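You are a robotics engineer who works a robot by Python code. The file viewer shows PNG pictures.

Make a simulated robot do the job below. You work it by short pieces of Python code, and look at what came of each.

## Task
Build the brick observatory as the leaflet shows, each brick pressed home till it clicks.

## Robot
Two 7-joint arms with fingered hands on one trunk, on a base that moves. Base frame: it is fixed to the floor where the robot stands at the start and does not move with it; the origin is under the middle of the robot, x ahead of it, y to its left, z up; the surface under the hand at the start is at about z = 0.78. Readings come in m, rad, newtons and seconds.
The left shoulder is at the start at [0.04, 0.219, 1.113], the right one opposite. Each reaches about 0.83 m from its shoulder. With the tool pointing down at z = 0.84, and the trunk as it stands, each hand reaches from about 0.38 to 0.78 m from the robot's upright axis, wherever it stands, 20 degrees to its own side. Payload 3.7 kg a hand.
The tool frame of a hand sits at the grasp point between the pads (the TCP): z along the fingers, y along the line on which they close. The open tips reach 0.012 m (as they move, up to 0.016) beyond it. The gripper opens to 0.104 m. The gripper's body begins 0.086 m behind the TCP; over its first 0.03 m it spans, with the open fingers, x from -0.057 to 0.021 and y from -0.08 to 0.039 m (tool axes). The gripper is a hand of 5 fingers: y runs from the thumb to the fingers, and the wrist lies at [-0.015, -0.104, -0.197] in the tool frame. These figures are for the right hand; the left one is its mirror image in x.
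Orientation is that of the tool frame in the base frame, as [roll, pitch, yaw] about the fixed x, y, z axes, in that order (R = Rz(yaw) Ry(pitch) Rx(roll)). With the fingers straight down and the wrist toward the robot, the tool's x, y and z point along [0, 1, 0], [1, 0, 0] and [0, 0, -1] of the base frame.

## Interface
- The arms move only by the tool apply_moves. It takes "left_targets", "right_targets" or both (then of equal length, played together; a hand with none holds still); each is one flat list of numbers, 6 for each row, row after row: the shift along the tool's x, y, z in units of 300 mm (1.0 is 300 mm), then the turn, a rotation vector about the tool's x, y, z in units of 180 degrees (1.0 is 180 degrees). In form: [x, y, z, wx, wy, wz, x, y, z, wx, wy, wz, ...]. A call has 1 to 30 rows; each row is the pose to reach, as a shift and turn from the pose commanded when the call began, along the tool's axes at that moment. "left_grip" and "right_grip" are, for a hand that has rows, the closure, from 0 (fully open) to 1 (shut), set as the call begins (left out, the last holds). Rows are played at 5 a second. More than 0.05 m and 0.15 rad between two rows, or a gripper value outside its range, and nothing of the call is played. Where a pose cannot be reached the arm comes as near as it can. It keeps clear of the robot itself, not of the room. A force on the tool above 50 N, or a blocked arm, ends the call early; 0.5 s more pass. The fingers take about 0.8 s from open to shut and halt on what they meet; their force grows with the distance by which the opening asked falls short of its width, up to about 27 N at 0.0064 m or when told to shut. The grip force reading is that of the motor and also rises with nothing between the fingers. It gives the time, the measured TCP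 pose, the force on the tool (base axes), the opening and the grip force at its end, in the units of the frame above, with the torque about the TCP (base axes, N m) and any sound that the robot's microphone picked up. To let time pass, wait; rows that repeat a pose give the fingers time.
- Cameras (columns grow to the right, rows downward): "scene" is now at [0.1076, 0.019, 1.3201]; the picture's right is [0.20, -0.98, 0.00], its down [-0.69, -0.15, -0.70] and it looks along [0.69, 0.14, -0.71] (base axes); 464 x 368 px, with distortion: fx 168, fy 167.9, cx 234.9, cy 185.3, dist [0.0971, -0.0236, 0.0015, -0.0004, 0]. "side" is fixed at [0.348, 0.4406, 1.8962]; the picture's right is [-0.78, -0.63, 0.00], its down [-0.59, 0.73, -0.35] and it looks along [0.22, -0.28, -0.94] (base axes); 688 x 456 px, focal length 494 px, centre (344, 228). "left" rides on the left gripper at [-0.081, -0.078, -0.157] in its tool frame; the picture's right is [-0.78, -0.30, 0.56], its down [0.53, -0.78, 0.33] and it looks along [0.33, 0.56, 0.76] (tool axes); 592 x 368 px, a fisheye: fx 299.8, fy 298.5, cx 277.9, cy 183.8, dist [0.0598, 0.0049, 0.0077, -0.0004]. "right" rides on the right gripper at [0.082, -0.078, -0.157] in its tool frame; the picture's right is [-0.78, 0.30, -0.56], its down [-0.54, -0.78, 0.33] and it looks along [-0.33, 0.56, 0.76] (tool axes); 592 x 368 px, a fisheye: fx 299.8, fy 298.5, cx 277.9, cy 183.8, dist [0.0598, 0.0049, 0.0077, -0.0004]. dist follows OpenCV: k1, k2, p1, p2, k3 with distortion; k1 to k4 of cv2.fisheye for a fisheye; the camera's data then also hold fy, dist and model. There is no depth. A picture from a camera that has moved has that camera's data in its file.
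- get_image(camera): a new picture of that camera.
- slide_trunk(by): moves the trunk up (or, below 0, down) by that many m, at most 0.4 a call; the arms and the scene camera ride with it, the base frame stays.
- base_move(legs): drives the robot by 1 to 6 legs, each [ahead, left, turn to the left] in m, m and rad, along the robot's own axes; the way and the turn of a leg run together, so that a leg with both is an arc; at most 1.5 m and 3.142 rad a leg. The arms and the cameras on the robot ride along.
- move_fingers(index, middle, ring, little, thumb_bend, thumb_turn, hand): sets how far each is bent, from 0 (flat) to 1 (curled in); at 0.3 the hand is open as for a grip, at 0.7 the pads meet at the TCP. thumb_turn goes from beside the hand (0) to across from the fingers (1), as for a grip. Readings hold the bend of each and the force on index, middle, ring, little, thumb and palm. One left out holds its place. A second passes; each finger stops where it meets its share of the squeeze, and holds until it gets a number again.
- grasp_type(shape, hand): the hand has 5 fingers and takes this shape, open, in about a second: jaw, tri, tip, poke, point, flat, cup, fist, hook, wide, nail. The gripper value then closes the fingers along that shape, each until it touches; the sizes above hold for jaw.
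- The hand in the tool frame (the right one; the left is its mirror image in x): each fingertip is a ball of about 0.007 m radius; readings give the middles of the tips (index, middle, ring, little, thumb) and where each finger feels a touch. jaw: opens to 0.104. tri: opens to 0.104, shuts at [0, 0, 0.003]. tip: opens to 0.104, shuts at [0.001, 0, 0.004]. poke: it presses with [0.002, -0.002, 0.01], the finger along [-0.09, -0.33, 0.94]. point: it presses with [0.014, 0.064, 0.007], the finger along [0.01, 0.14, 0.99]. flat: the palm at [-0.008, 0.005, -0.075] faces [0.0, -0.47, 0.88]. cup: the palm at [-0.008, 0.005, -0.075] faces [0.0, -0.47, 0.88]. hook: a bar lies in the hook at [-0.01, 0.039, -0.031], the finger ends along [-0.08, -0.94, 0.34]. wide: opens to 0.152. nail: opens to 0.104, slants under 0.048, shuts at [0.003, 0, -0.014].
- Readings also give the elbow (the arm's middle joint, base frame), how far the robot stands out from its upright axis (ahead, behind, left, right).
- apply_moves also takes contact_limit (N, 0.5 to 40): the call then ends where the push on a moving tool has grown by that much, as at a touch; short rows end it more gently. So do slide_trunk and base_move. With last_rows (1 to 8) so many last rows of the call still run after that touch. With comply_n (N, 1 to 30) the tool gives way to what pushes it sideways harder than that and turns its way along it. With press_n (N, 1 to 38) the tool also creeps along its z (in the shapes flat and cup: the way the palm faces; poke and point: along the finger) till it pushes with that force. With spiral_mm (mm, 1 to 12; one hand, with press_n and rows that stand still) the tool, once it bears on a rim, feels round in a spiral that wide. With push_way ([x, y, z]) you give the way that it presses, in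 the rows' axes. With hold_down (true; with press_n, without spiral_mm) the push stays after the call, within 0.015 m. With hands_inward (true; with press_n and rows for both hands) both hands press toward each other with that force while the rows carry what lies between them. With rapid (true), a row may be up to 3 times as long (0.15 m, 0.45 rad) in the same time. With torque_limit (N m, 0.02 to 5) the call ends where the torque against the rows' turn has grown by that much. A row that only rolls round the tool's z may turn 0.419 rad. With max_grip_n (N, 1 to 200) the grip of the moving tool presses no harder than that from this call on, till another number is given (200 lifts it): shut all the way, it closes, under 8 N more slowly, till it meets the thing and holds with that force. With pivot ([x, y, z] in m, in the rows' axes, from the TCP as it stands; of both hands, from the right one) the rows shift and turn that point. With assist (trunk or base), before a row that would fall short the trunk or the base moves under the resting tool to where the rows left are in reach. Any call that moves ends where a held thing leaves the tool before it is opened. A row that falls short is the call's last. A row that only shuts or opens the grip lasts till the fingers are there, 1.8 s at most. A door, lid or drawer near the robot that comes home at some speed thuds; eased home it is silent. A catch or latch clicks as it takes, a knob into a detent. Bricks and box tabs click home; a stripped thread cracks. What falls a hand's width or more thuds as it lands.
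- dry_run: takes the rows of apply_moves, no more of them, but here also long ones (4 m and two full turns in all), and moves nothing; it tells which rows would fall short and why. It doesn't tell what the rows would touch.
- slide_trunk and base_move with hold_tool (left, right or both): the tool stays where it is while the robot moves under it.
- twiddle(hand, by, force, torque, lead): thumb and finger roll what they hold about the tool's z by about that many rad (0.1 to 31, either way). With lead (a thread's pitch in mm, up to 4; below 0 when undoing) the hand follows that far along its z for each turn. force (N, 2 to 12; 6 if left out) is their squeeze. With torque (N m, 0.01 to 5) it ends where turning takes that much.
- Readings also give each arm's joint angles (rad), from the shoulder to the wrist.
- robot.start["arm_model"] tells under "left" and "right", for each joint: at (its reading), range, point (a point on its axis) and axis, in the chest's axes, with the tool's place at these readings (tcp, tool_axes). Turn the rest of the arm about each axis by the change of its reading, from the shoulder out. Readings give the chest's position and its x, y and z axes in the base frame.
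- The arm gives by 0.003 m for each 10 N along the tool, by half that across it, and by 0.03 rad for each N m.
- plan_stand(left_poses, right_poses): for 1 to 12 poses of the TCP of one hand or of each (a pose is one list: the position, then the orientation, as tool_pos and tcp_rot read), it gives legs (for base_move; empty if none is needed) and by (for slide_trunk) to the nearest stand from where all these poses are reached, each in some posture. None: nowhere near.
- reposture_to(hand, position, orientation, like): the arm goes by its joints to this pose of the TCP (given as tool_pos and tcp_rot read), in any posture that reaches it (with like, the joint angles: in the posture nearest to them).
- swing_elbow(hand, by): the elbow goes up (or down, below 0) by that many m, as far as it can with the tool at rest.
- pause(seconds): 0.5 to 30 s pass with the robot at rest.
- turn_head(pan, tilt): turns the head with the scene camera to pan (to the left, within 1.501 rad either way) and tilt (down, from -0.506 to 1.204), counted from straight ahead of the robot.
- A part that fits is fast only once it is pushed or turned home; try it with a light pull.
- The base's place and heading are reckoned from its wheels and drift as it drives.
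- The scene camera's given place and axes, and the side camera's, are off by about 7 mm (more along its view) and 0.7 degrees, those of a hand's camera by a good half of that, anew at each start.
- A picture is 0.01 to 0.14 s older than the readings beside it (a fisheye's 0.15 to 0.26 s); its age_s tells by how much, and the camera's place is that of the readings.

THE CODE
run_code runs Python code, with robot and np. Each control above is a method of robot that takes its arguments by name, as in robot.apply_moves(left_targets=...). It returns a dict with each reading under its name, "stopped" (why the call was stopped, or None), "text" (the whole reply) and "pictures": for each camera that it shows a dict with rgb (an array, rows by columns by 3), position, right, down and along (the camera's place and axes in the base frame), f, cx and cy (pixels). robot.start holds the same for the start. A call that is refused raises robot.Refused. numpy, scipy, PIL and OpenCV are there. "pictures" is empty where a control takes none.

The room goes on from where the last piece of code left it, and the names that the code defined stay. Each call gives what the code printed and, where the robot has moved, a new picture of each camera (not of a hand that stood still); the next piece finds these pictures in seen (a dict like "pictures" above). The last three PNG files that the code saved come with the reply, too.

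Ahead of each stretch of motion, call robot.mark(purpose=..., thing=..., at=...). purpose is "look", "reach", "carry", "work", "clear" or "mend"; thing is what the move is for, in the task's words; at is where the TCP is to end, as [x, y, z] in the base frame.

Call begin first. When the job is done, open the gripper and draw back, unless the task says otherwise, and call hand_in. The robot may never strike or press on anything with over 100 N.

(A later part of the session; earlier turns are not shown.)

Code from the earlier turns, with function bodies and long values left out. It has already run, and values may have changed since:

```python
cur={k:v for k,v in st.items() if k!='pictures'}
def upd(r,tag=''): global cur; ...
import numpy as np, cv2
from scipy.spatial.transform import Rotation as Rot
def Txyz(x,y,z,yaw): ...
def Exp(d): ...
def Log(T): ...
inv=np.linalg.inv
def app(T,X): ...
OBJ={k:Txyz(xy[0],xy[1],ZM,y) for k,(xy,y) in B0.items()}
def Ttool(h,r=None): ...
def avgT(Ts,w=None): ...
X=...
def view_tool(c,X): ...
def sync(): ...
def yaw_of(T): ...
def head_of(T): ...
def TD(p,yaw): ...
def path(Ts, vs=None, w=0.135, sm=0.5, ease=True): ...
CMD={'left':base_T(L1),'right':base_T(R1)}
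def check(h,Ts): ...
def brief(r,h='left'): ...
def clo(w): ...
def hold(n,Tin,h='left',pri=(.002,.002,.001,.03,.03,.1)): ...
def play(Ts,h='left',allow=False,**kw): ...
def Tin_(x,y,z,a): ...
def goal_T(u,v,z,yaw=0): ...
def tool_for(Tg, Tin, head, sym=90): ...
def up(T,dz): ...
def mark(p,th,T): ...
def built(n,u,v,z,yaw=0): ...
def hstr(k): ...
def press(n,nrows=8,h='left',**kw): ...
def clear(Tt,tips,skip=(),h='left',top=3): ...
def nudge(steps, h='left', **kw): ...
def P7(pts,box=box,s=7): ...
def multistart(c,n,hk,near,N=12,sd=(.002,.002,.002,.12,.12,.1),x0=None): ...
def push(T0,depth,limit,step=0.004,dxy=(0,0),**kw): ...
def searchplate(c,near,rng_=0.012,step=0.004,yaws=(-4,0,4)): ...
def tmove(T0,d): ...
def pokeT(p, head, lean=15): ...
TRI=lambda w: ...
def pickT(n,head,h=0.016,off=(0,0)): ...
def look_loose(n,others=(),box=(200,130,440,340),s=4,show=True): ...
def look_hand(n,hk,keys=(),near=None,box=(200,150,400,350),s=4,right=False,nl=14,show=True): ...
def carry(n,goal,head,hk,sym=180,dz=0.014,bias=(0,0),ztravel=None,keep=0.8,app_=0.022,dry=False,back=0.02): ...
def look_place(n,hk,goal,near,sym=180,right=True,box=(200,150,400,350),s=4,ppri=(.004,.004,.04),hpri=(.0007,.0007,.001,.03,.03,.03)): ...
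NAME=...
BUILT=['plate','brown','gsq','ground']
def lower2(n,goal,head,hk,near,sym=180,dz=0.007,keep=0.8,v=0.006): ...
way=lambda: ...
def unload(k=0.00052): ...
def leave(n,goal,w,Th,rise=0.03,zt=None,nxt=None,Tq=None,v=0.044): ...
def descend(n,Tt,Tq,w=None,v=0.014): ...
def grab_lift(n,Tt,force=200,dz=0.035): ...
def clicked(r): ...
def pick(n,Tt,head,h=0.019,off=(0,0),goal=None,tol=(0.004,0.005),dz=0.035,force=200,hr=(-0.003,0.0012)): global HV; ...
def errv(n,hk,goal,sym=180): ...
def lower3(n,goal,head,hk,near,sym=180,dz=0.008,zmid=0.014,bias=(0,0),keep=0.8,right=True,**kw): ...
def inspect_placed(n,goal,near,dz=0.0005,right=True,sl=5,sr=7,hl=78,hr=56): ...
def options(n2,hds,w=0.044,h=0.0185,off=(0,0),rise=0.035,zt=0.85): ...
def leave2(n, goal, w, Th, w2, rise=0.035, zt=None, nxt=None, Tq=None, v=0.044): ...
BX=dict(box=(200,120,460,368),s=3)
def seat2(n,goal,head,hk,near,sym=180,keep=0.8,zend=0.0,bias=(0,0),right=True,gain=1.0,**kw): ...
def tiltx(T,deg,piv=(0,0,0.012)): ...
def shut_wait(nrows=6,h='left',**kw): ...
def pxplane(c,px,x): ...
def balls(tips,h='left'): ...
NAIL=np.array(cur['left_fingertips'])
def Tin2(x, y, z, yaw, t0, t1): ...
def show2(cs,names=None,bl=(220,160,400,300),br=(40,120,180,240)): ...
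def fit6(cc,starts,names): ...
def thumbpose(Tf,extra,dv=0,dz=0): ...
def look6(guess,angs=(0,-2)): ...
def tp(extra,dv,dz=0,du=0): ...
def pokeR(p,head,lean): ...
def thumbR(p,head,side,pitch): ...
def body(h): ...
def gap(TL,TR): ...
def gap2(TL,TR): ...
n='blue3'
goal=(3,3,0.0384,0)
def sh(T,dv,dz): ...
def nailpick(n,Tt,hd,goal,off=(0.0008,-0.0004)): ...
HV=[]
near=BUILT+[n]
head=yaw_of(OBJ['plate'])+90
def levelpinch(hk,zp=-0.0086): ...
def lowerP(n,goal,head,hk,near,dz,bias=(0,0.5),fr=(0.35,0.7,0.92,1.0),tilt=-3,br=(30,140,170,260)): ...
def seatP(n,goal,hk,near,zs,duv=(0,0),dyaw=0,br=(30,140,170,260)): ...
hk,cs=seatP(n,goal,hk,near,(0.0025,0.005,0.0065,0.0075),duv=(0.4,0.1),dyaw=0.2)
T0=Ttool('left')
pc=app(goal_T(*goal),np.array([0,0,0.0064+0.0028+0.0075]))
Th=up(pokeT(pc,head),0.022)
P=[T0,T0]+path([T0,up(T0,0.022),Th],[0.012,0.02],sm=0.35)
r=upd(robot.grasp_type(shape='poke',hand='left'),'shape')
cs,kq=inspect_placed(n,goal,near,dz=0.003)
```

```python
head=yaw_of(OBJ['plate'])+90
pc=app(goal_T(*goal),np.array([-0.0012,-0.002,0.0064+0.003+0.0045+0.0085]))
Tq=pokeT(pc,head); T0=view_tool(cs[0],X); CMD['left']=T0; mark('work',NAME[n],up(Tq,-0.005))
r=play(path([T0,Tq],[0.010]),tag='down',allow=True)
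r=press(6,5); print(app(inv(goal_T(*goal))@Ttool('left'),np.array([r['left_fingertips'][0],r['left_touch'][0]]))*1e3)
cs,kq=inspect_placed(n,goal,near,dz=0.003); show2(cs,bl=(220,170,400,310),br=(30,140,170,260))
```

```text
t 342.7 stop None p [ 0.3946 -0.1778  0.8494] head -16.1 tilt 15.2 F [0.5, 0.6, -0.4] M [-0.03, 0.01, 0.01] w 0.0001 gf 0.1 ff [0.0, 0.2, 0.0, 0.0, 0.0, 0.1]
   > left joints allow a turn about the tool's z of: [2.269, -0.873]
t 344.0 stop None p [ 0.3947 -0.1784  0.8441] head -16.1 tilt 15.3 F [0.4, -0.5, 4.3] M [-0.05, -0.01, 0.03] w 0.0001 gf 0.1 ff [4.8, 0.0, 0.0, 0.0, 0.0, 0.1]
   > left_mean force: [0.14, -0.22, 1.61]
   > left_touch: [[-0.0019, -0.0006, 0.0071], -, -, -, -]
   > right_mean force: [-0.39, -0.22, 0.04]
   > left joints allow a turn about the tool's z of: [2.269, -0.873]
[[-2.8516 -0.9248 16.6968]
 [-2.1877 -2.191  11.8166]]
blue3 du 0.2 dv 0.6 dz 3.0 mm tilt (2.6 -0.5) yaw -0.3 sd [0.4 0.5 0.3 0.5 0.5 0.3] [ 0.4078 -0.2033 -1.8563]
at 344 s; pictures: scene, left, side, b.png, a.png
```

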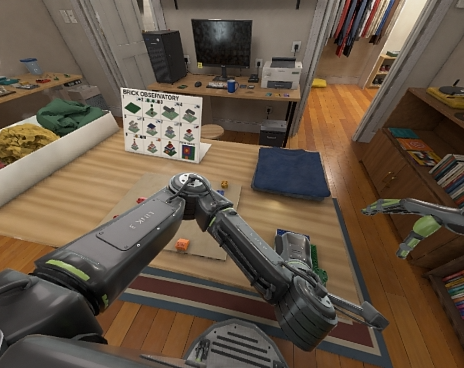

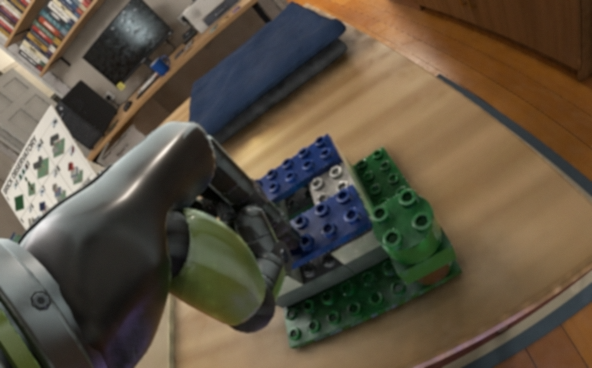

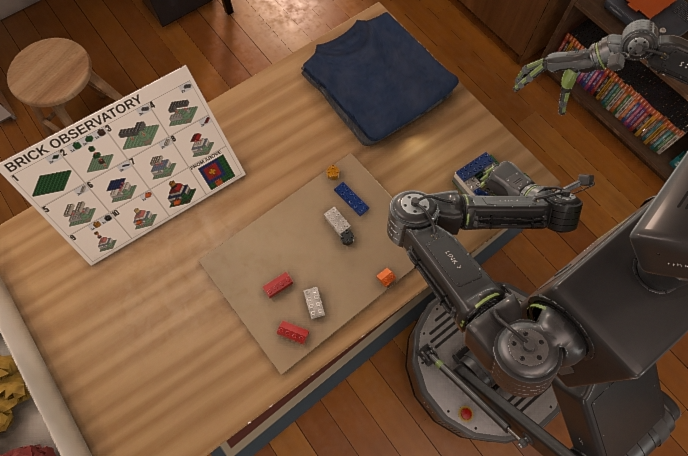

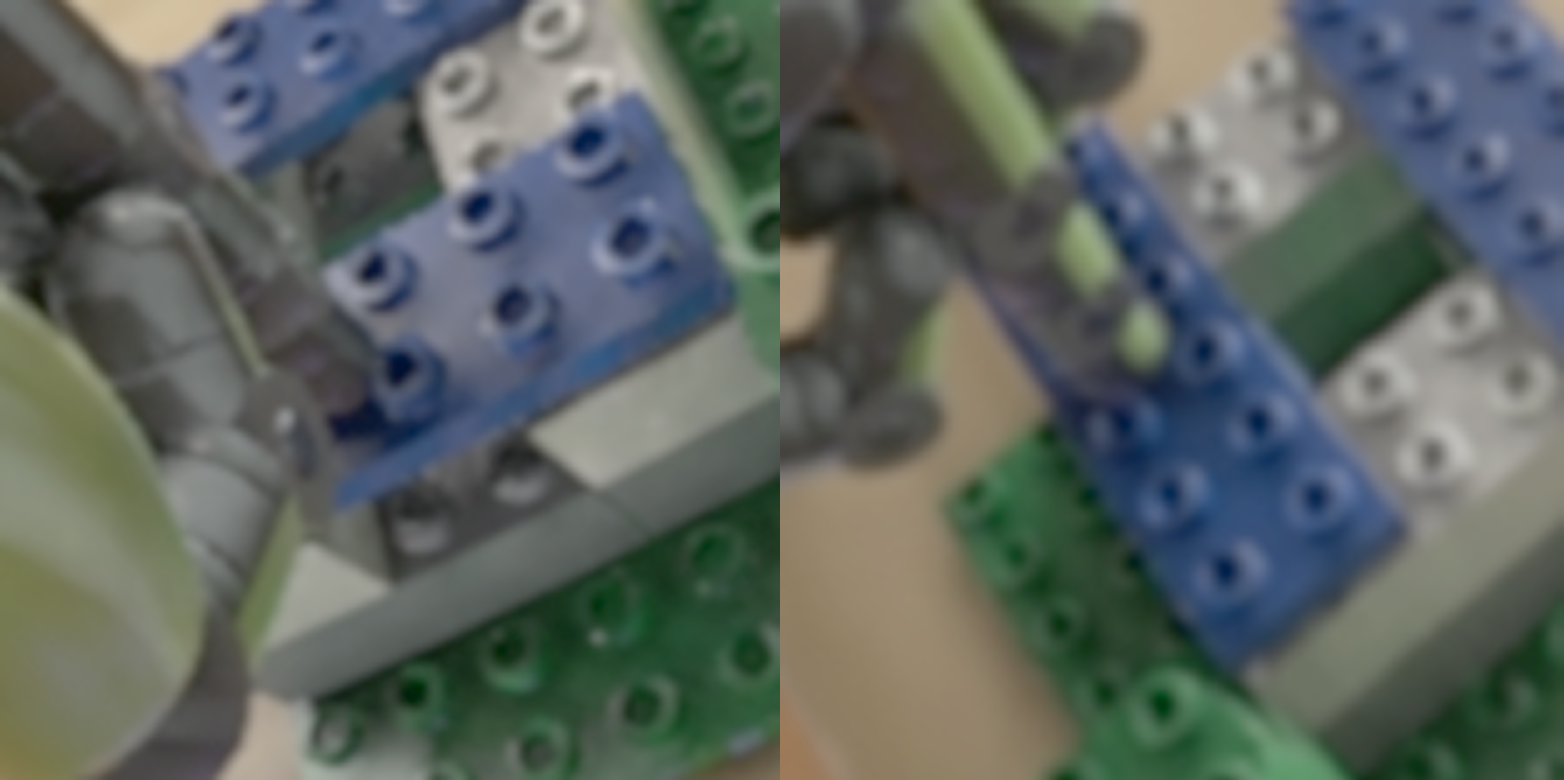

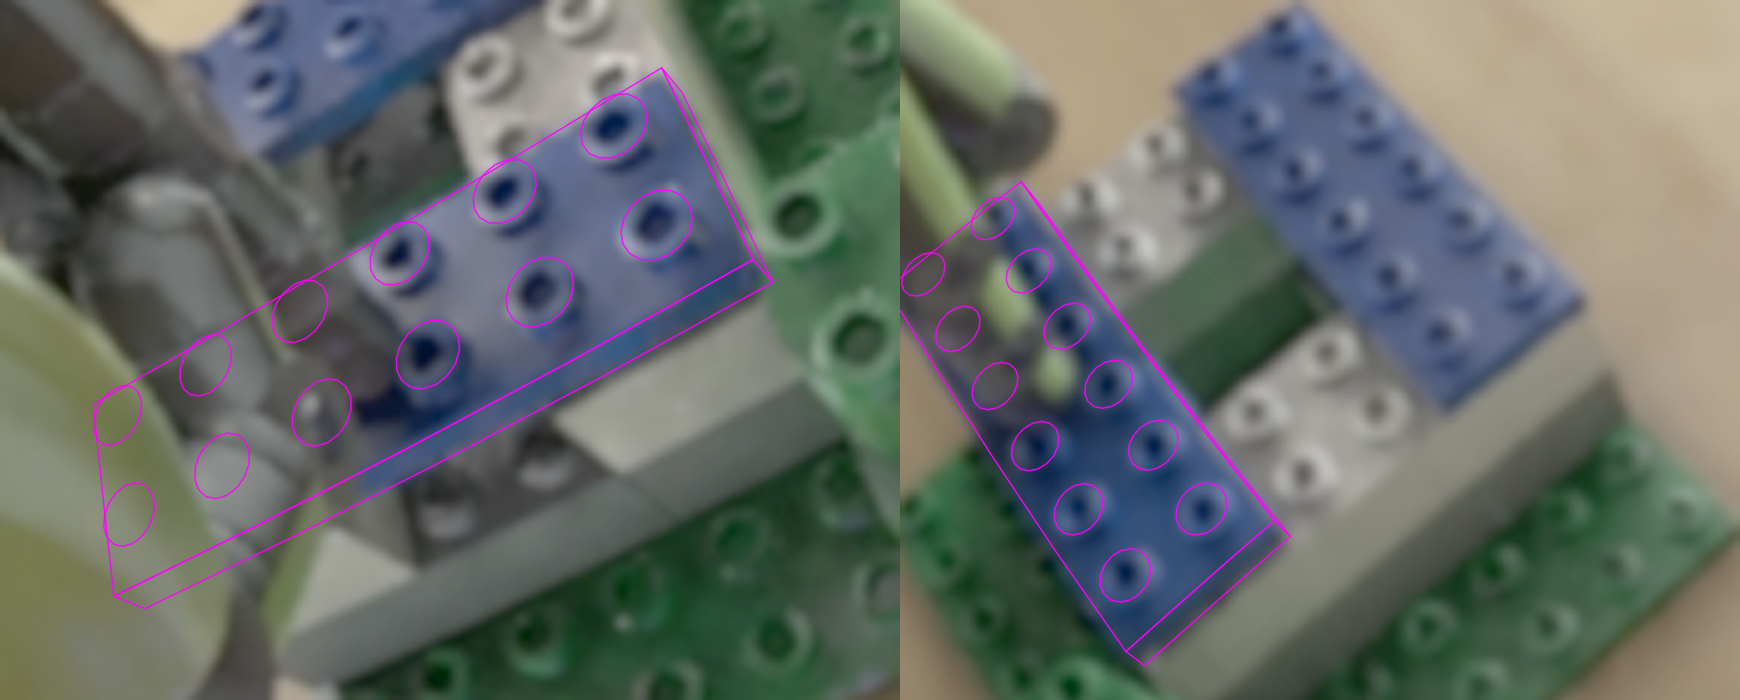

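```python
r=press(30,7); print(clicked(r),app(inv(goal_T(*goal))@Ttool('left'),np.array([r['left_fingertips'][0],r['left_touch'][0]]))*1e3)
cs,kq=inspect_placed(n,goal,near,dz=0.001); show2(cs,bl=(220,170,400,310),br=(30,140,170,260))
```

```text
t 345.5 stop None p [ 0.3934 -0.1786  0.8401] head -15.7 tilt 16.4 F [0.1, 2.9, 28.9] M [-0.16, -0.1, 0.01] w 0.0001 gf 0.1 ff [31.1, 0.0, 0.1, 0.1, 0.1, 0.0]
   > left_mean force: [0.16, 1.17, 22.57]
   > left_touch: [[-0.004, 0.0043, 0.0088], -, -, -, -]
   > right_mean force: [0.35, -0.11, 0.1]
   > left joints allow a turn about the tool's z of: [2.443, -0.873]
   > heard: click
True [[-2.1364 -2.2032 12.7651]
 [ 0.7329  1.7931  7.7127]]
blue3 du 0.1 dv 0.5 dz 0.0 mm tilt (0.7 0.0) yaw -0.4 sd [0.4 0.5 0.3 0.4 0.4 0.3] [ 0.4083 -0.2031 -1.8561]
at 346 s; pictures: scene, left, side, b.png, a.png
```

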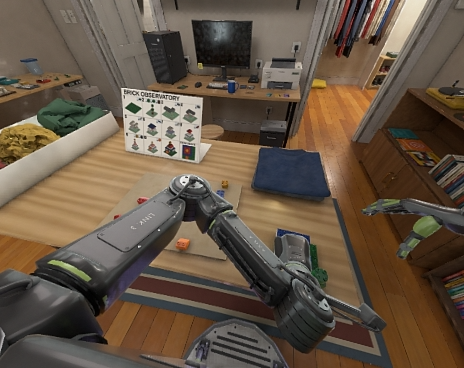

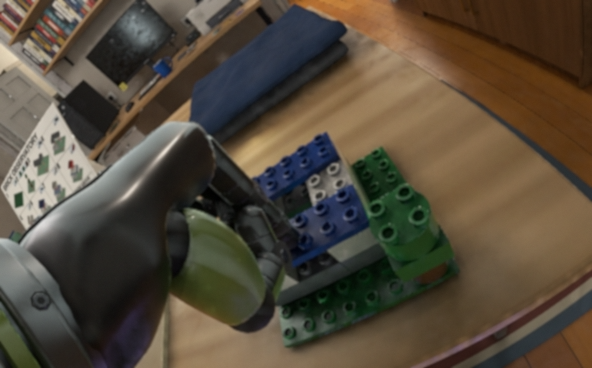

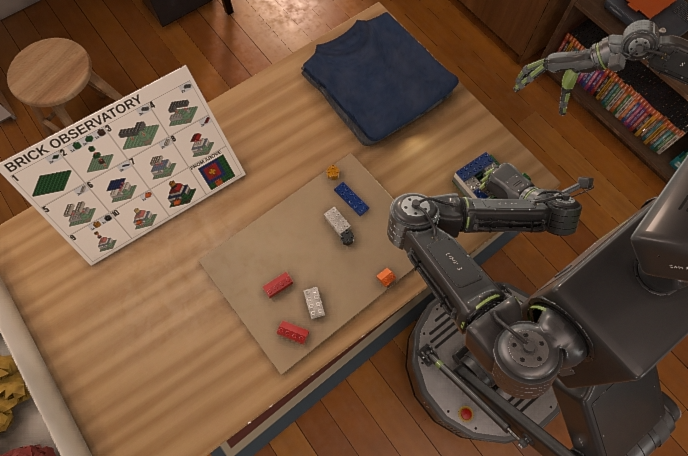

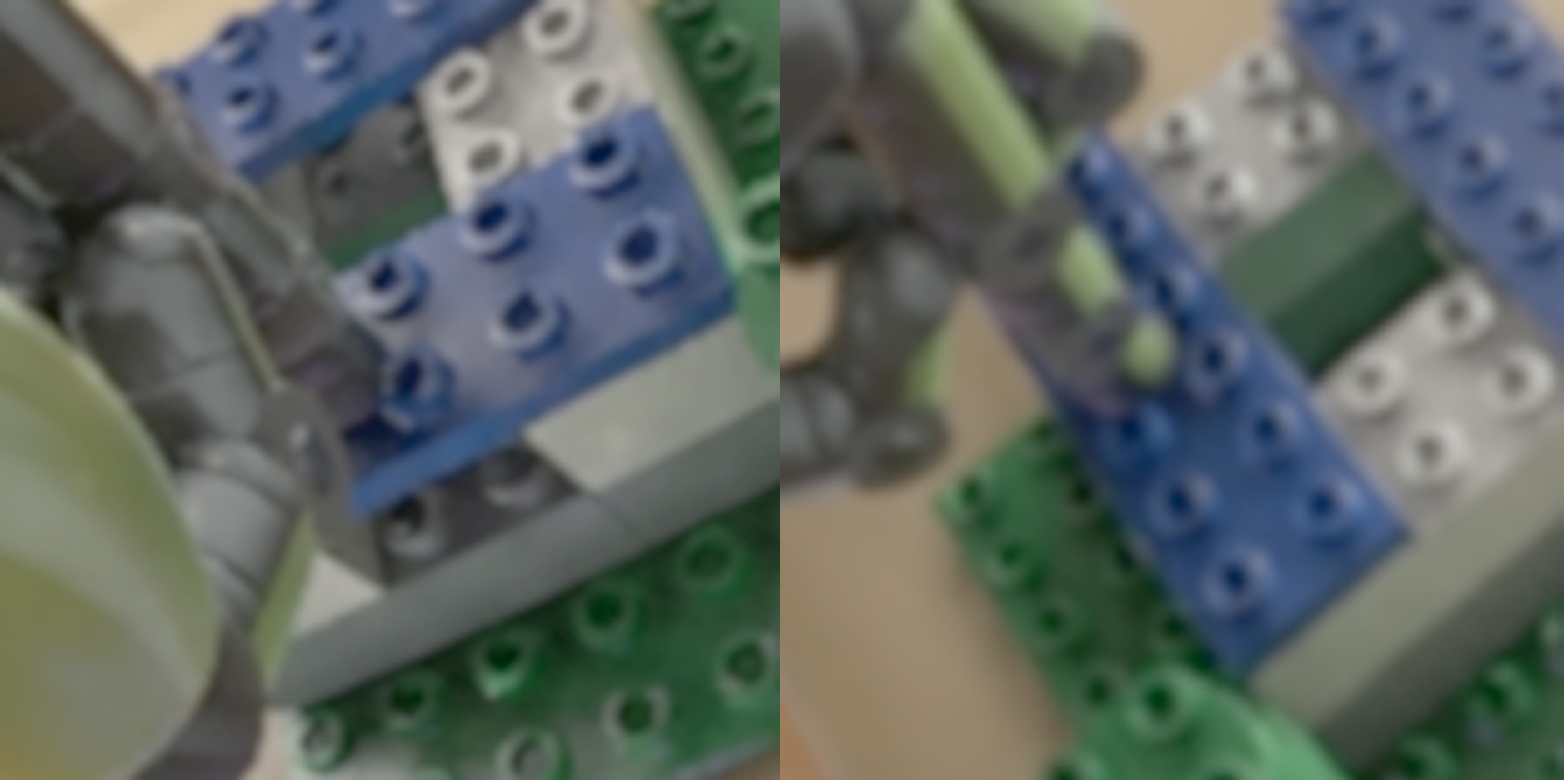

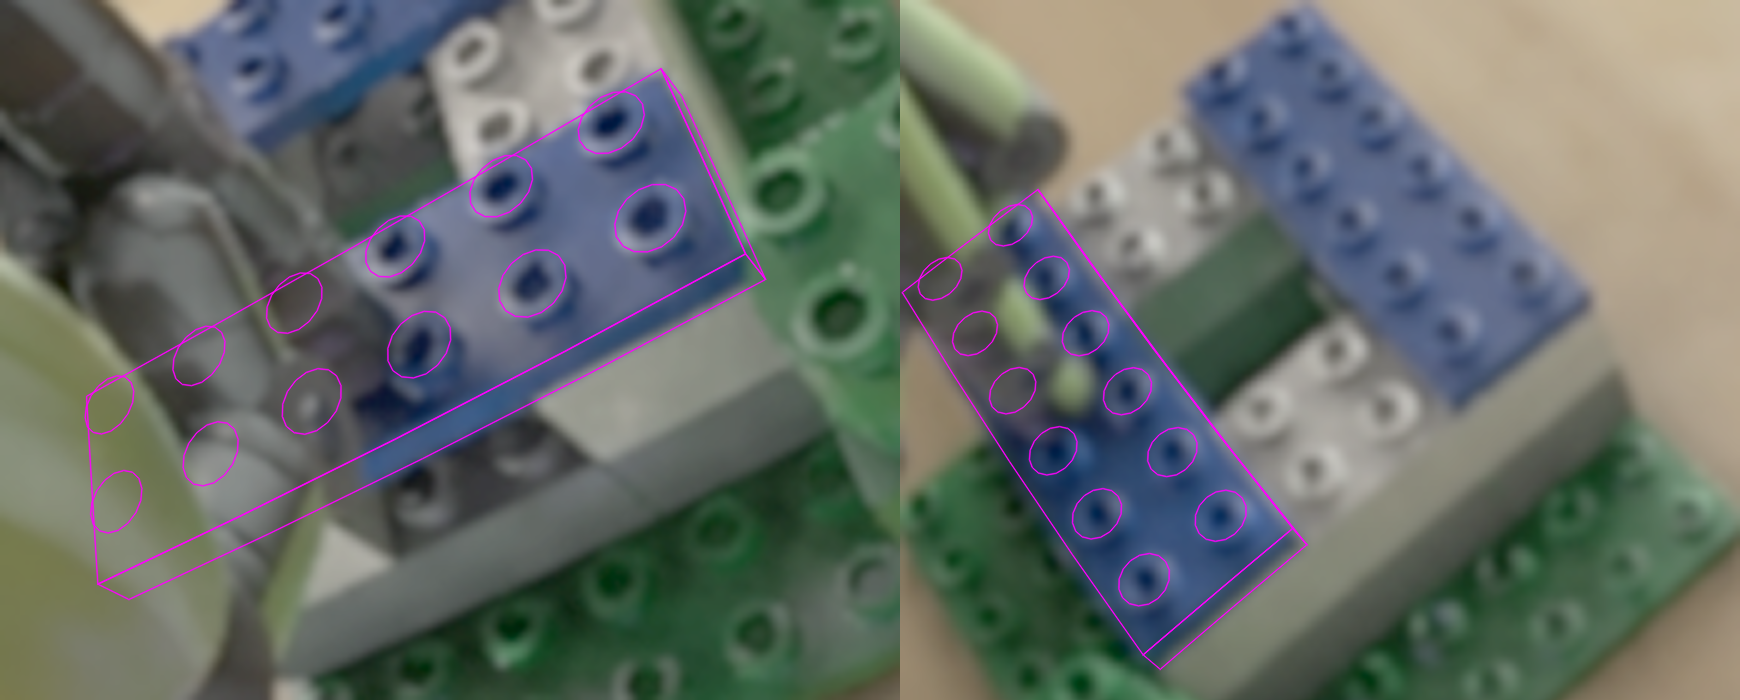

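```python
built(n,*goal); BUILT.append(n); sync()
n2='blue2'; print(OBJ[n2][:2,3],yaw_of(OBJ[n2]))
T0=Ttool('left'); CMD['left']=T0
for hd in (yaw_of(OBJ[n2])+90,yaw_of(OBJ[n2])-90):
    Tq=pickT(n2,hd,h=-0.006); Th=up(Tq,0.028); T1=up(T0,0.025); mid=avgT([T1,Th],[0.7,0.3]); mid[2,3]=0.865
    P=path([T0,T1,mid,Th,Tq],[0.016,0.044,0.044,0.02],sm=0.35)
    print('%.0f'%hd,len(P),clear(Tq,NAIL,skip=(n2,),top=3),check('left',P)[:400])
```

```text
[0.65   0.0395] -8.845153694187891
81 18 [(-0.5, 'w4F', [-2, 42, -30]), (42.6, 'black', [36, 24, -48]), (56.9, 'yellow', [-2, -28, -15])] every row is in reach
-99 16 [(-9.5, 'w4F', [-2, -50, -26]), (26.5, 'yellow', [36, 19, -49]), (46.9, 'black', [-2, -50, -26])] every row is in reach
at 346 s; pictures: scene, side
```

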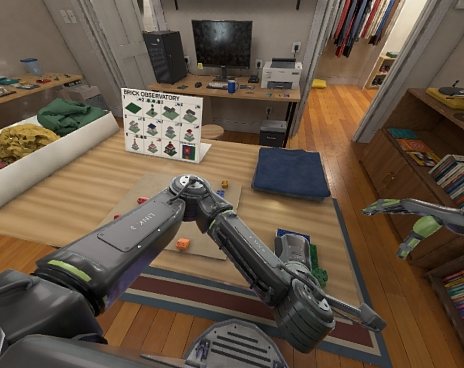

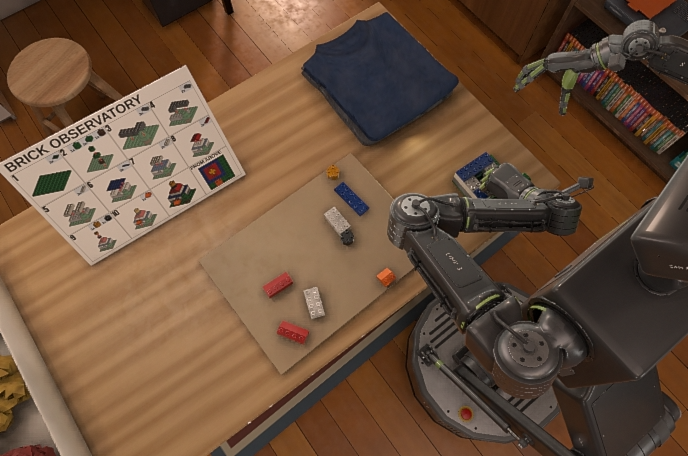

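```python
nprev=n; n='blue2'; goal=(3,5,0.0384,0); hd=yaw_of(OBJ[n])+90
Tq=pickT(n,hd,h=-0.006,off=(0.0005,0.002)); Th=up(Tq,0.028)
T0=Ttool('left'); F=cur['left_wrist_force'][2]; d=0.00052*F; CMD['left']=up(T0,-d)
T1=TD(np.r_[T0[:2,3]+(Th[:2,3]-T0[:2,3])*0.08,0.879],head_of(T0)+6)
P=[up(T0,-0.55*d),up(T0,-0.1*d)]+path([T0,up(T0,0.02),T1],[0.012,0.03],sm=0.35); print(len(P),check('left',P))
mark('clear',NAME[nprev],T1); r=play(P,tag='leave',allow=True)
r=upd(robot.grasp_type(shape='nail',hand='left'),'shape'); brief(r)
T1=Ttool('left'); CMD['left']=T1; mid=avgT([T1,Th],[0.25,0.75]); mid[2,3]=0.85
P=path([T1,mid,Th],[0.044,0.04],sm=0.35); t=check('left',P); print(len(P),t)
mark('reach',NAME[n],Tq); r=play(P,grip=clo(0.038),tag='hover',allow=True,max_grip_n=200)
c,Tt=look_loose(n,others=('w4F',))
Tq=pickT(n,yaw_of(OBJ[n])+90,h=-0.008,off=(0.0005,0.002)); print(clear(Tq,cur['left_fingertips'],skip=(n,)),(np.array(cur['left_fingertips'])*1e3).round(1).tolist())
```

```text
8 every row is in reach
t 347.6 stop None p [ 0.4161 -0.1615  0.8801] head -10.0 tilt 1.4 F [-0.8, 0.3, 0.4] M [0.01, -0.01, 0.0] w 0.0001 gf 0.0 ff [0.0, 0.0, 0.1, 0.1, 0.0, 0.1]
   > left joints allow a turn about the tool's z of: [4.538, -1.222]
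t 348.5 stop None p [ 0.4158 -0.1617  0.8798] head -10.2 tilt 1.4 F [0.2, -0.1, -0.1] M [0.01, 0.0, 0.0] w 0.0983 gf 0.0 ff [0.1, 0.1, 0.1, 0.1, 0.1, 0.0]
14 every row is in reach
t 351.7 stop None p [0.6483 0.0388 0.8099] head 81.5 tilt 0.2 F [0.6, -0.8, -0.7] M [0.0, 0.02, -0.02] w 0.0395 gf 0.0 ff [0.1, 0.0, 0.0, 0.1, 0.1, 0.0]
   > left joints allow a turn about the tool's z of: [2.269, -0.698]
blue2 in tool [-0.0026  0.      0.0213] pos [0.6504 0.0389] yaw -8.6 chi {'red1': 0.9, 'red2': 1.2, 'w4N': 1.1, 'blue2': 0.5, 'w4F': 0.3, 'yellow': 0.9}
[(1.5, 'w4F', [-1, 41, -30]), (44.3, 'black', [37, 24, -48]), (55.3, 'yellow', [-3, -27, -15])] [[-0.8, 26.2, -14.0], [9.9, -3.7, -47.9], [24.3, -7.2, -55.0], [36.7, -8.3, -63.0], [-2.6, -26.8, -14.9]]
at 352 s; pictures: scene, left, side, a.png
```

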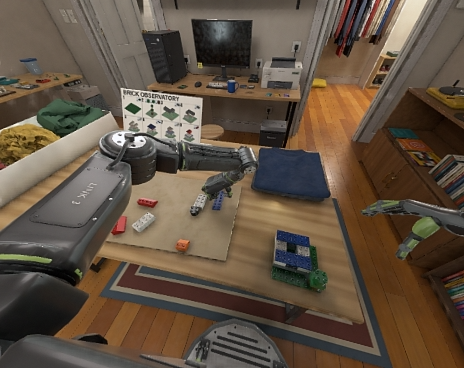

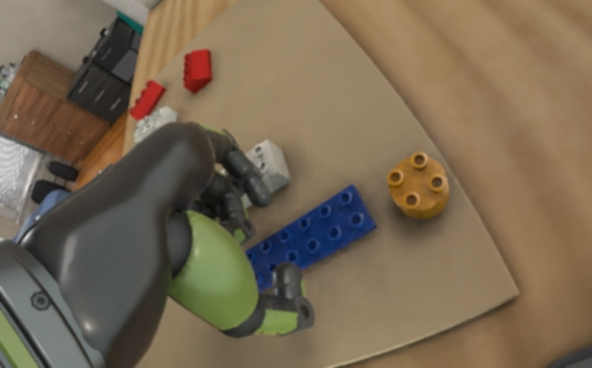

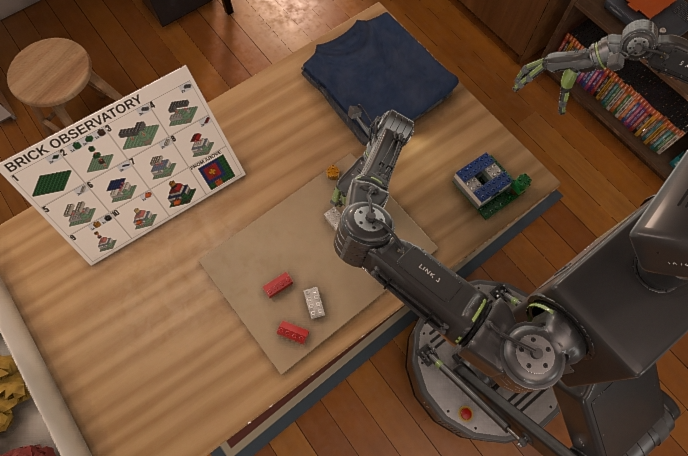

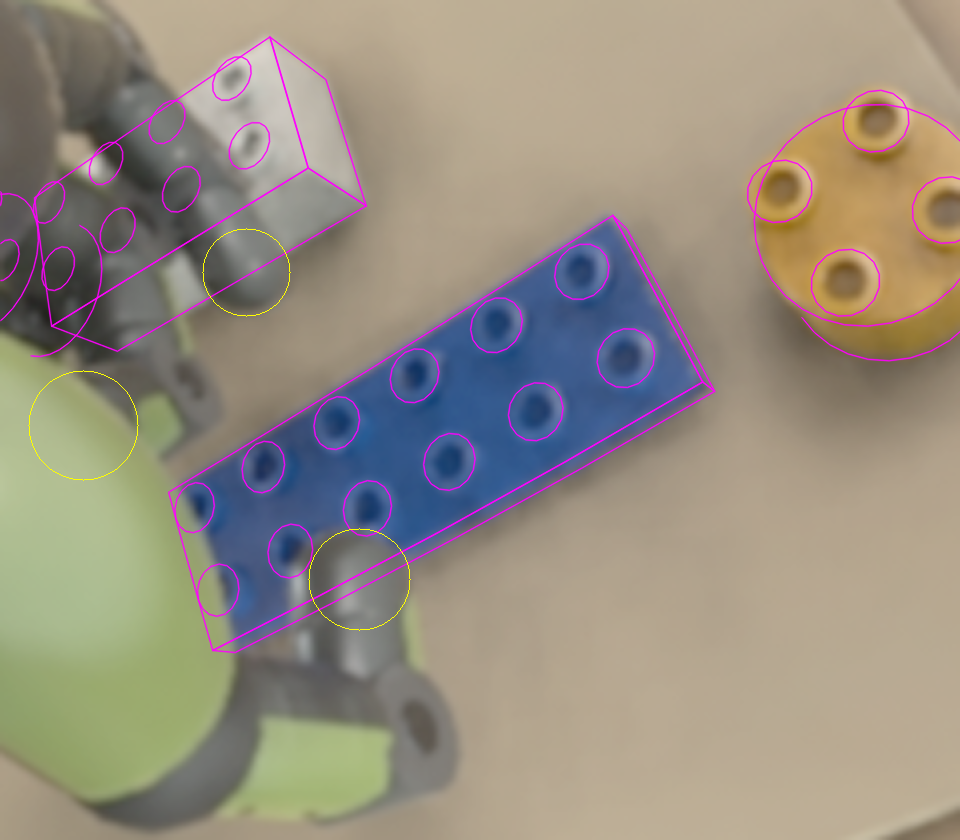

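```python
hd=yaw_of(OBJ[n])+90
c,Tt=nailpick(n,Tt,hd,goal,off=(-0.0015,0.0015))
if cur['left_finger forces'][0]>3 and cur['left_finger forces'][4]>3:
    T0=Ttool('left'); CMD['left']=T0; Tin=inv(Tt)@OBJ[n]; Tin[1,3]=-0.001
    r=play([up(T0,z) for z in (0.004,0.012,0.020,0.029,0.036)],grip=1.0,max_grip_n=9,tag='lift',allow=True)
    print(r.get('left_touch'),(np.array(r['left_fingertips'])[[0,4]]*1e3).round(1).tolist())
    hk=hold(n,Tin,pri=(.003,.002,.003,.1,.15,.1)); HV=[]
    cs=look_hand(n,hk,box=(200,130,400,330))
```

```text
t 352.9 stop None p [0.649  0.0376 0.7833] head 81.6 tilt 0.4 F [0.2, 0.8, -1.4] M [0.01, -0.02, 0.02] w 0.0395 gf 0.1 ff [0.1, 0.0, 0.0, 0.0, 0.0, 0.1]
   > left joints allow a turn about the tool's z of: [2.269, -0.698]
t 354.2 stop None p [0.6495 0.0367 0.7817] head 81.6 tilt 0.4 F [0.7, -0.4, 2.4] M [0.03, -0.01, 0.02] w 0.0383 gf 0.1 ff [2.6, 0.1, 0.0, 0.0, 0.3, 0.0]
   > left_mean force: [0.25, -0.03, 1.66]
   > left_touch: [[-0.0054, 0.0225, -0.0067], -, -, -, [0.0007, -0.0231, -0.0076]]
   > right_mean force: [-0.02, 0.1, 0.11]
   > left joints allow a turn about the tool's z of: [2.269, -0.698]
blue2 in tool [ 0.0002  0.0014 -0.008 ] pos [0.6499 0.0393] yaw -8.7 chi {'red1': 1.4, 'red2': 0.7, 'w4N': 0.6, 'blue2': 0.4, 'yellow': 1.1}
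t 355.8 stop None p [0.6487 0.0366 0.7807] head 81.6 tilt 0.3 F [-0.9, 0.2, 3.3] M [0.01, -0.02, 0.0] w 0.0272 gf 5.1 ff [6.7, 0.0, 0.0, 0.0, 5.0, 0.0]
   > left_mean force: [-0.27, 0.67, 2.93]
   > left_touch: [[-0.0021, 0.0157, -0.0105], -, -, -, [-0.0008, -0.0166, -0.0116]]
   > right_mean force: [-0.18, -0.1, 0.18]
   > left joints allow a turn about the tool's z of: [2.269, -0.698]
[[-3.4, 21.1, -13.7], [9.4, -4.0, -55.5], [-1.5, -22.3, -15.2]]
t 357.2 stop None p [0.6486 0.0376 0.8158] head 81.6 tilt 0.4 F [1.1, -0.4, -0.2] M [0.0, -0.03, 0.0] w 0.0261 gf 8.6 ff [7.8, 0.0, 0.0, 0.1, 7.7, 0.0]
   > left_touch: [[-0.0005, 0.0157, -0.0102], -, -, -, [0.0004, -0.0159, -0.0099]]
   > left joints allow a turn about the tool's z of: [2.269, -0.698]
[[-0.0005, 0.0157, -0.0102], None, None, None, [0.0004, -0.0159, -0.0099]] [[-1.7, 20.3, -14.5], [-3.1, -23.0, -14.6]]
in hand [-0.1 -0.3 -6.4] yaw 179.0 tilt [-4.8 -2.2] sd [0.2 0.2 0.4] chi {'red1': 1.1, 'red2': 1.1, 'w4N': 0.6, 'blue2': 0.1, 'w4F': 0.9, 'yellow': 0.8}
at 357 s; pictures: scene, left, side, a.png
```

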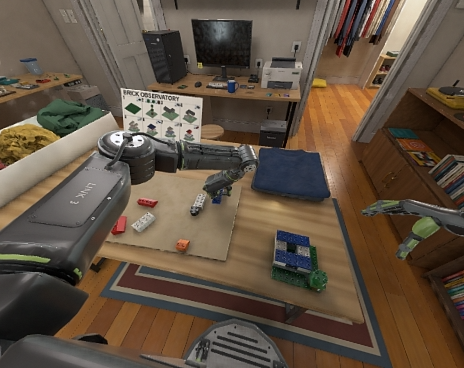

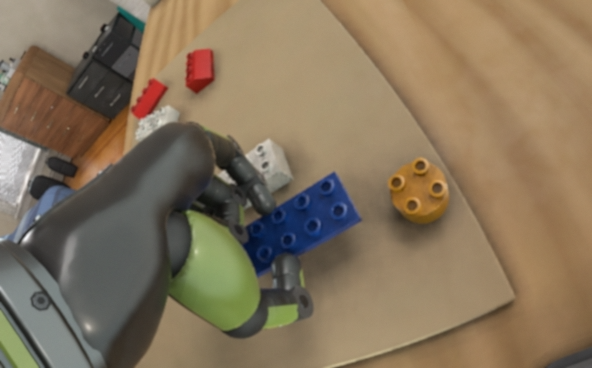

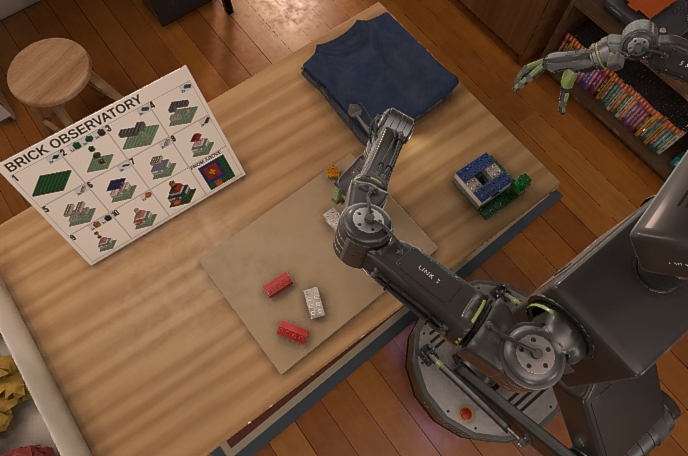

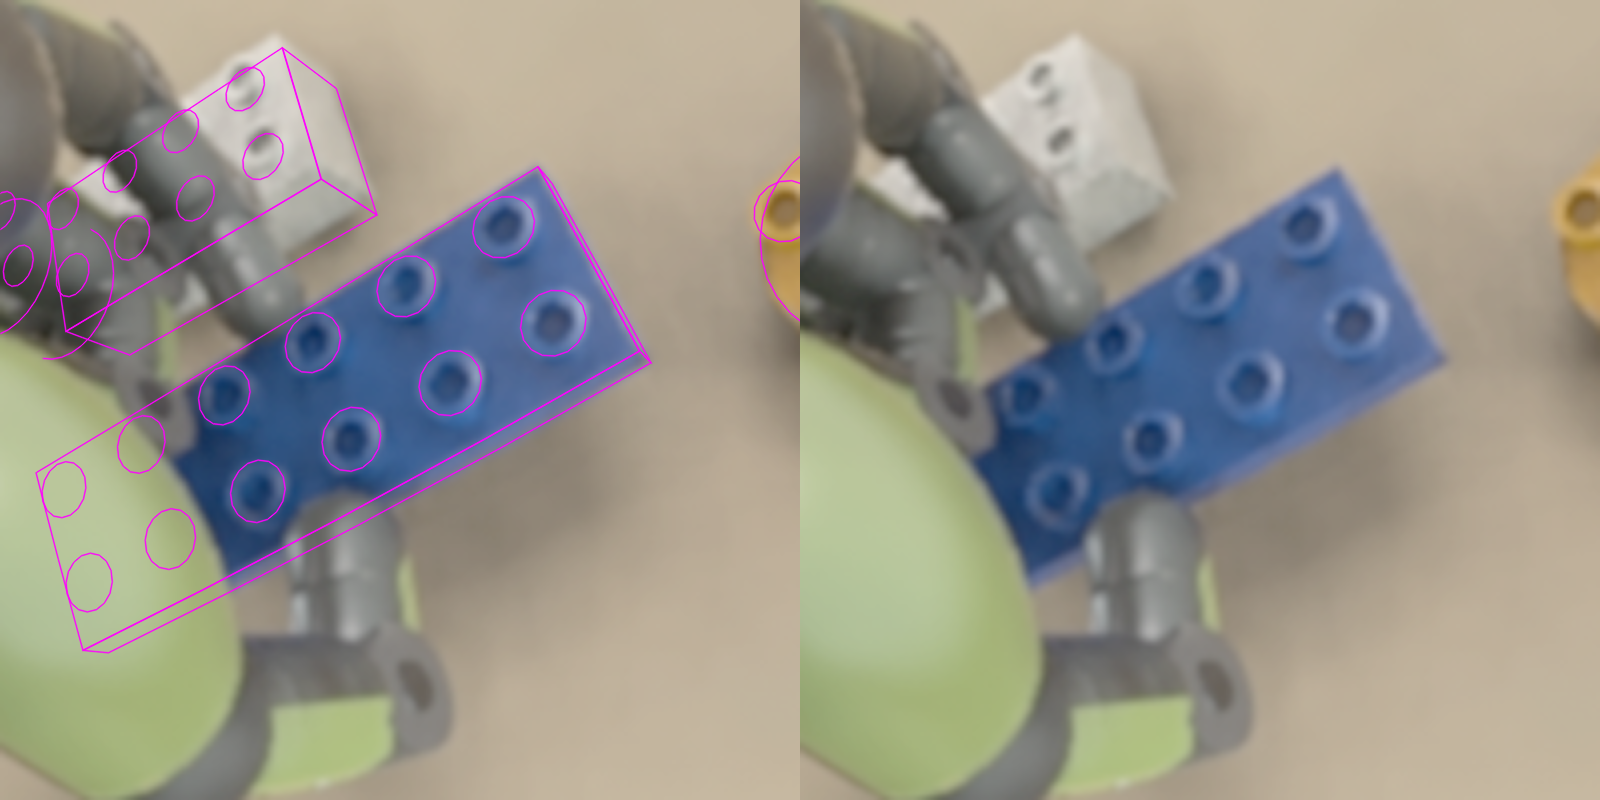

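```python
near=BUILT+[n]; sync(); head=yaw_of(OBJ['plate'])+90
carry(n,goal,head,hk,sym=180,dz=0.022,keep=0.0,bias=(-0.5,0.5),app_=0.014)
print(cur.get('left_touch'))
X[hk][:]=Log(Tin2(0.5,-0.3,-5.3,181,-7,-1))
hk,cs=look_place(n,hk,goal,near,hpri=(.0015,.001,.002,.05,.12,.06),**BX); show2(cs,br=(30,120,170,240))
```

```text
17 every row is in reach
t 361.1 stop None p [ 0.4311 -0.1943  0.8415] head -17.2 tilt 0.1 F [0.4, -0.3, -0.3] M [0.0, 0.02, -0.03] w 0.0261 gf 8.7 ff [8.9, 0.0, 0.0, 0.0, 8.9, 0.1]
   > left_touch: [[0.0017, 0.0143, -0.0095], -, -, -, [0.0008, -0.0154, -0.009]]
   > left joints allow a turn about the tool's z of: [1.222, -1.396]
[[0.0017, 0.0143, -0.0095], None, None, None, [0.0008, -0.0154, -0.009]]
in hand [-0.1 -0.4 -6.1] yaw -178.7 tilt [-5.4 -1.6] sd [0.2 0.2 0.4] [ 0.4063 -0.2014 -1.8541] | du 2.8 dv 5.7 dz 21.8 mm, yaw -2.2, tilt (5.5 -1.6) chi {'greyFL': 0.7, 'greyM': 0.8, 'gsq': 0.4, 'w6N': 0.9, 'blue1': 0.6, 'blue2': 0.5, 'blue3': 0.5, 'ground': 0.6, 'greyR': 0.6, 'plate': 0.7}
at 361 s; pictures: scene, left, side, a.png
```

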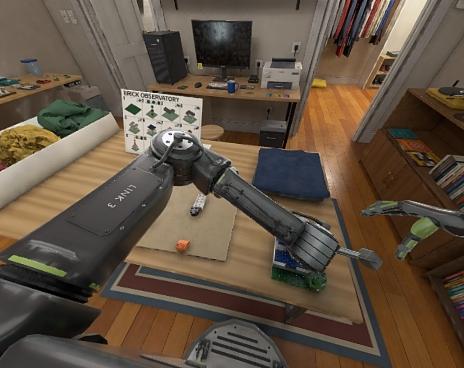

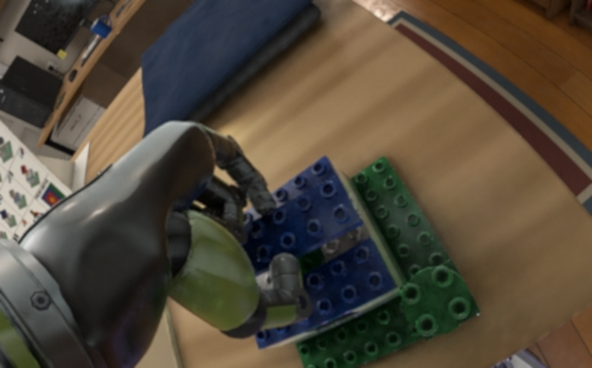

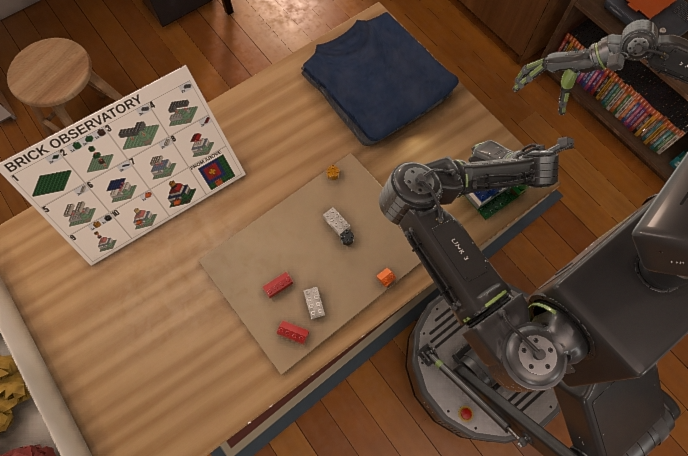

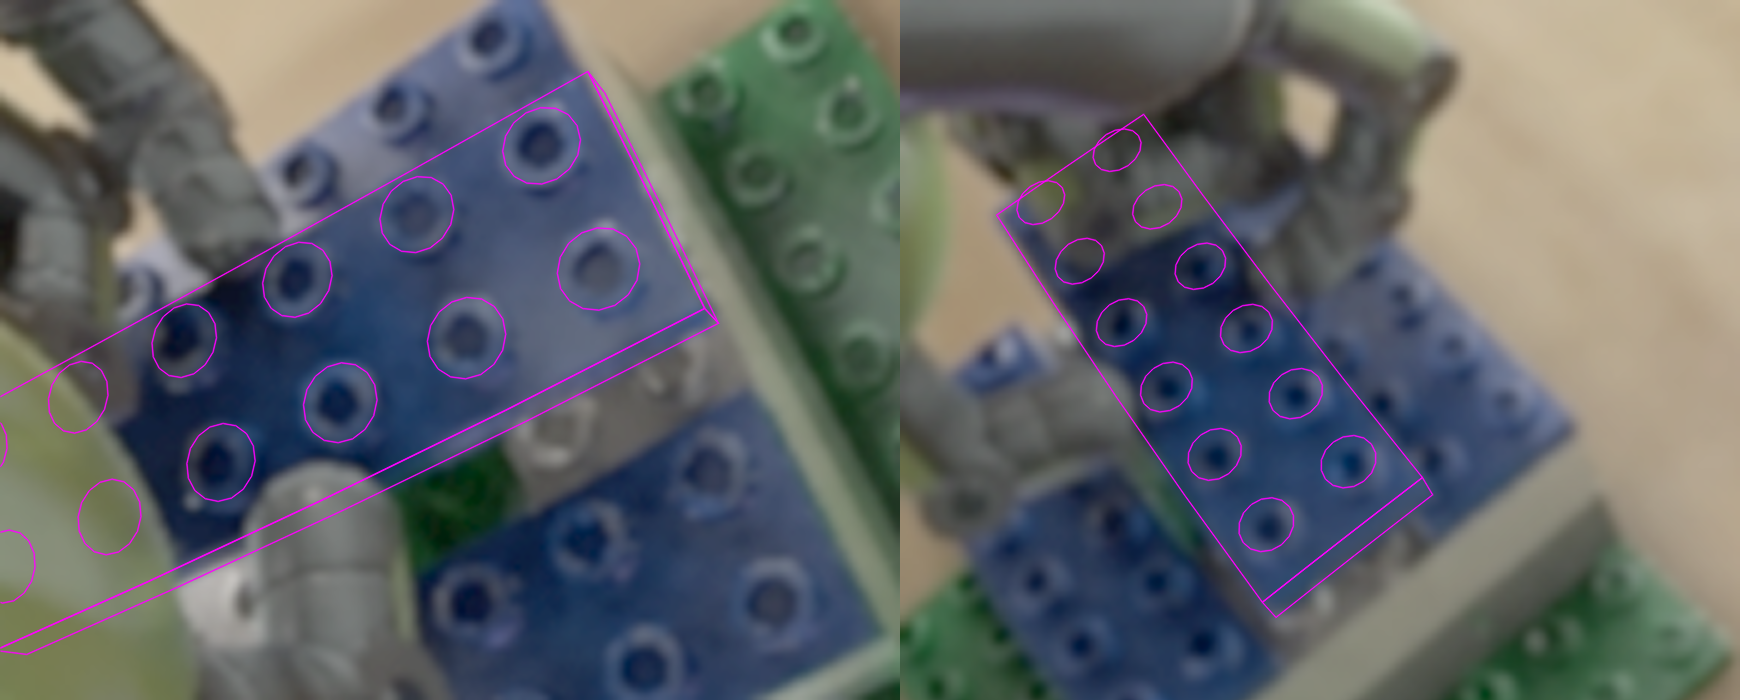

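```python
def tiltgoal(goal,du,dv,dz,yaw,tilt): return goal_T(*goal)@Txyz(du*1e-3,dv*1e-3,dz*1e-3,yaw)@Exp(np.r_[0,0,0,0,np.radians(tilt),0])
Tt=view_tool(HV[-1],X); CMD['left']=Tt; Tin=Exp(X[hk])
tgt=tool_for(tiltgoal(goal,0.4,0.5,15,-0.3,8.5),Tin,head,360)
if abs((head_of(tgt)-head+180)%360-180)>90: tgt=tiltgoal(goal,0.4,0.5,15,-0.3,8.5)@Txyz(0,0,0,180)@inv(Tin)
print(head_of(tgt),np.degrees(np.arccos(-tgt[2,2])),clear(tgt,cur['left_fingertips'],skip=(n,)))
P=[]
for a,b in zip((0.45,0.85,1,1),(0.15,0.45,0.8,1)):
    T=avgT([Tt,tgt],[1-a,a]); T[2,3]=Tt[2,3]*(1-b)+tgt[2,3]*b; P.append(T)
r=play(P,tag='lower',allow=True)
hk,cs=look_place(n,hk,goal,near,ppri=(.0015,.0015,.015),hpri=(.0007,.0007,.001,.03,.05,.03),**BX); show2(cs,br=(30,120,170,240))
```

```text
-15.061117529268577 3.3447994696851304 [(5.2, 'blue3', [-2, -21, -15]), (5.5, 'blue1', [-2, 17, -16]), (17.4, 'w6N', [-2, -21, -15])]
t 362.3 stop None p [ 0.4274 -0.1892  0.8341] head -15.4 tilt 3.4 F [-0.4, -0.1, -0.5] M [-0.03, 0.01, 0.01] w 0.0261 gf 9.2 ff [8.7, 0.0, 0.0, 0.0, 8.7, 0.1]
   > left_touch: [[0.0001, 0.0149, -0.0091], -, -, -, [0.0007, -0.0162, -0.0086]]
   > left joints allow a turn about the tool's z of: [3.665, -1.222]
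in hand [-0.2 -0.8 -6.9] yaw -178.5 tilt [-6.  -1.5] sd [0.2 0.2 0.4] [ 0.407  -0.2015 -1.8546] | du -0.3 dv -0.7 dz 16.1 mm, yaw -0.9, tilt (8.9 0.2) chi {'greyFL': 0.4, 'greyM': 0.6, 'gsq': 0.4, 'w6N': 1.0, 'blue1': 1.0, 'blue2': 0.5, 'blue3': 0.4, 'ground': 0.4, 'greyR': 0.7, 'plate': 0.8, 'w6F': 0.4}
at 362 s; pictures: scene, left, side, a.png
```

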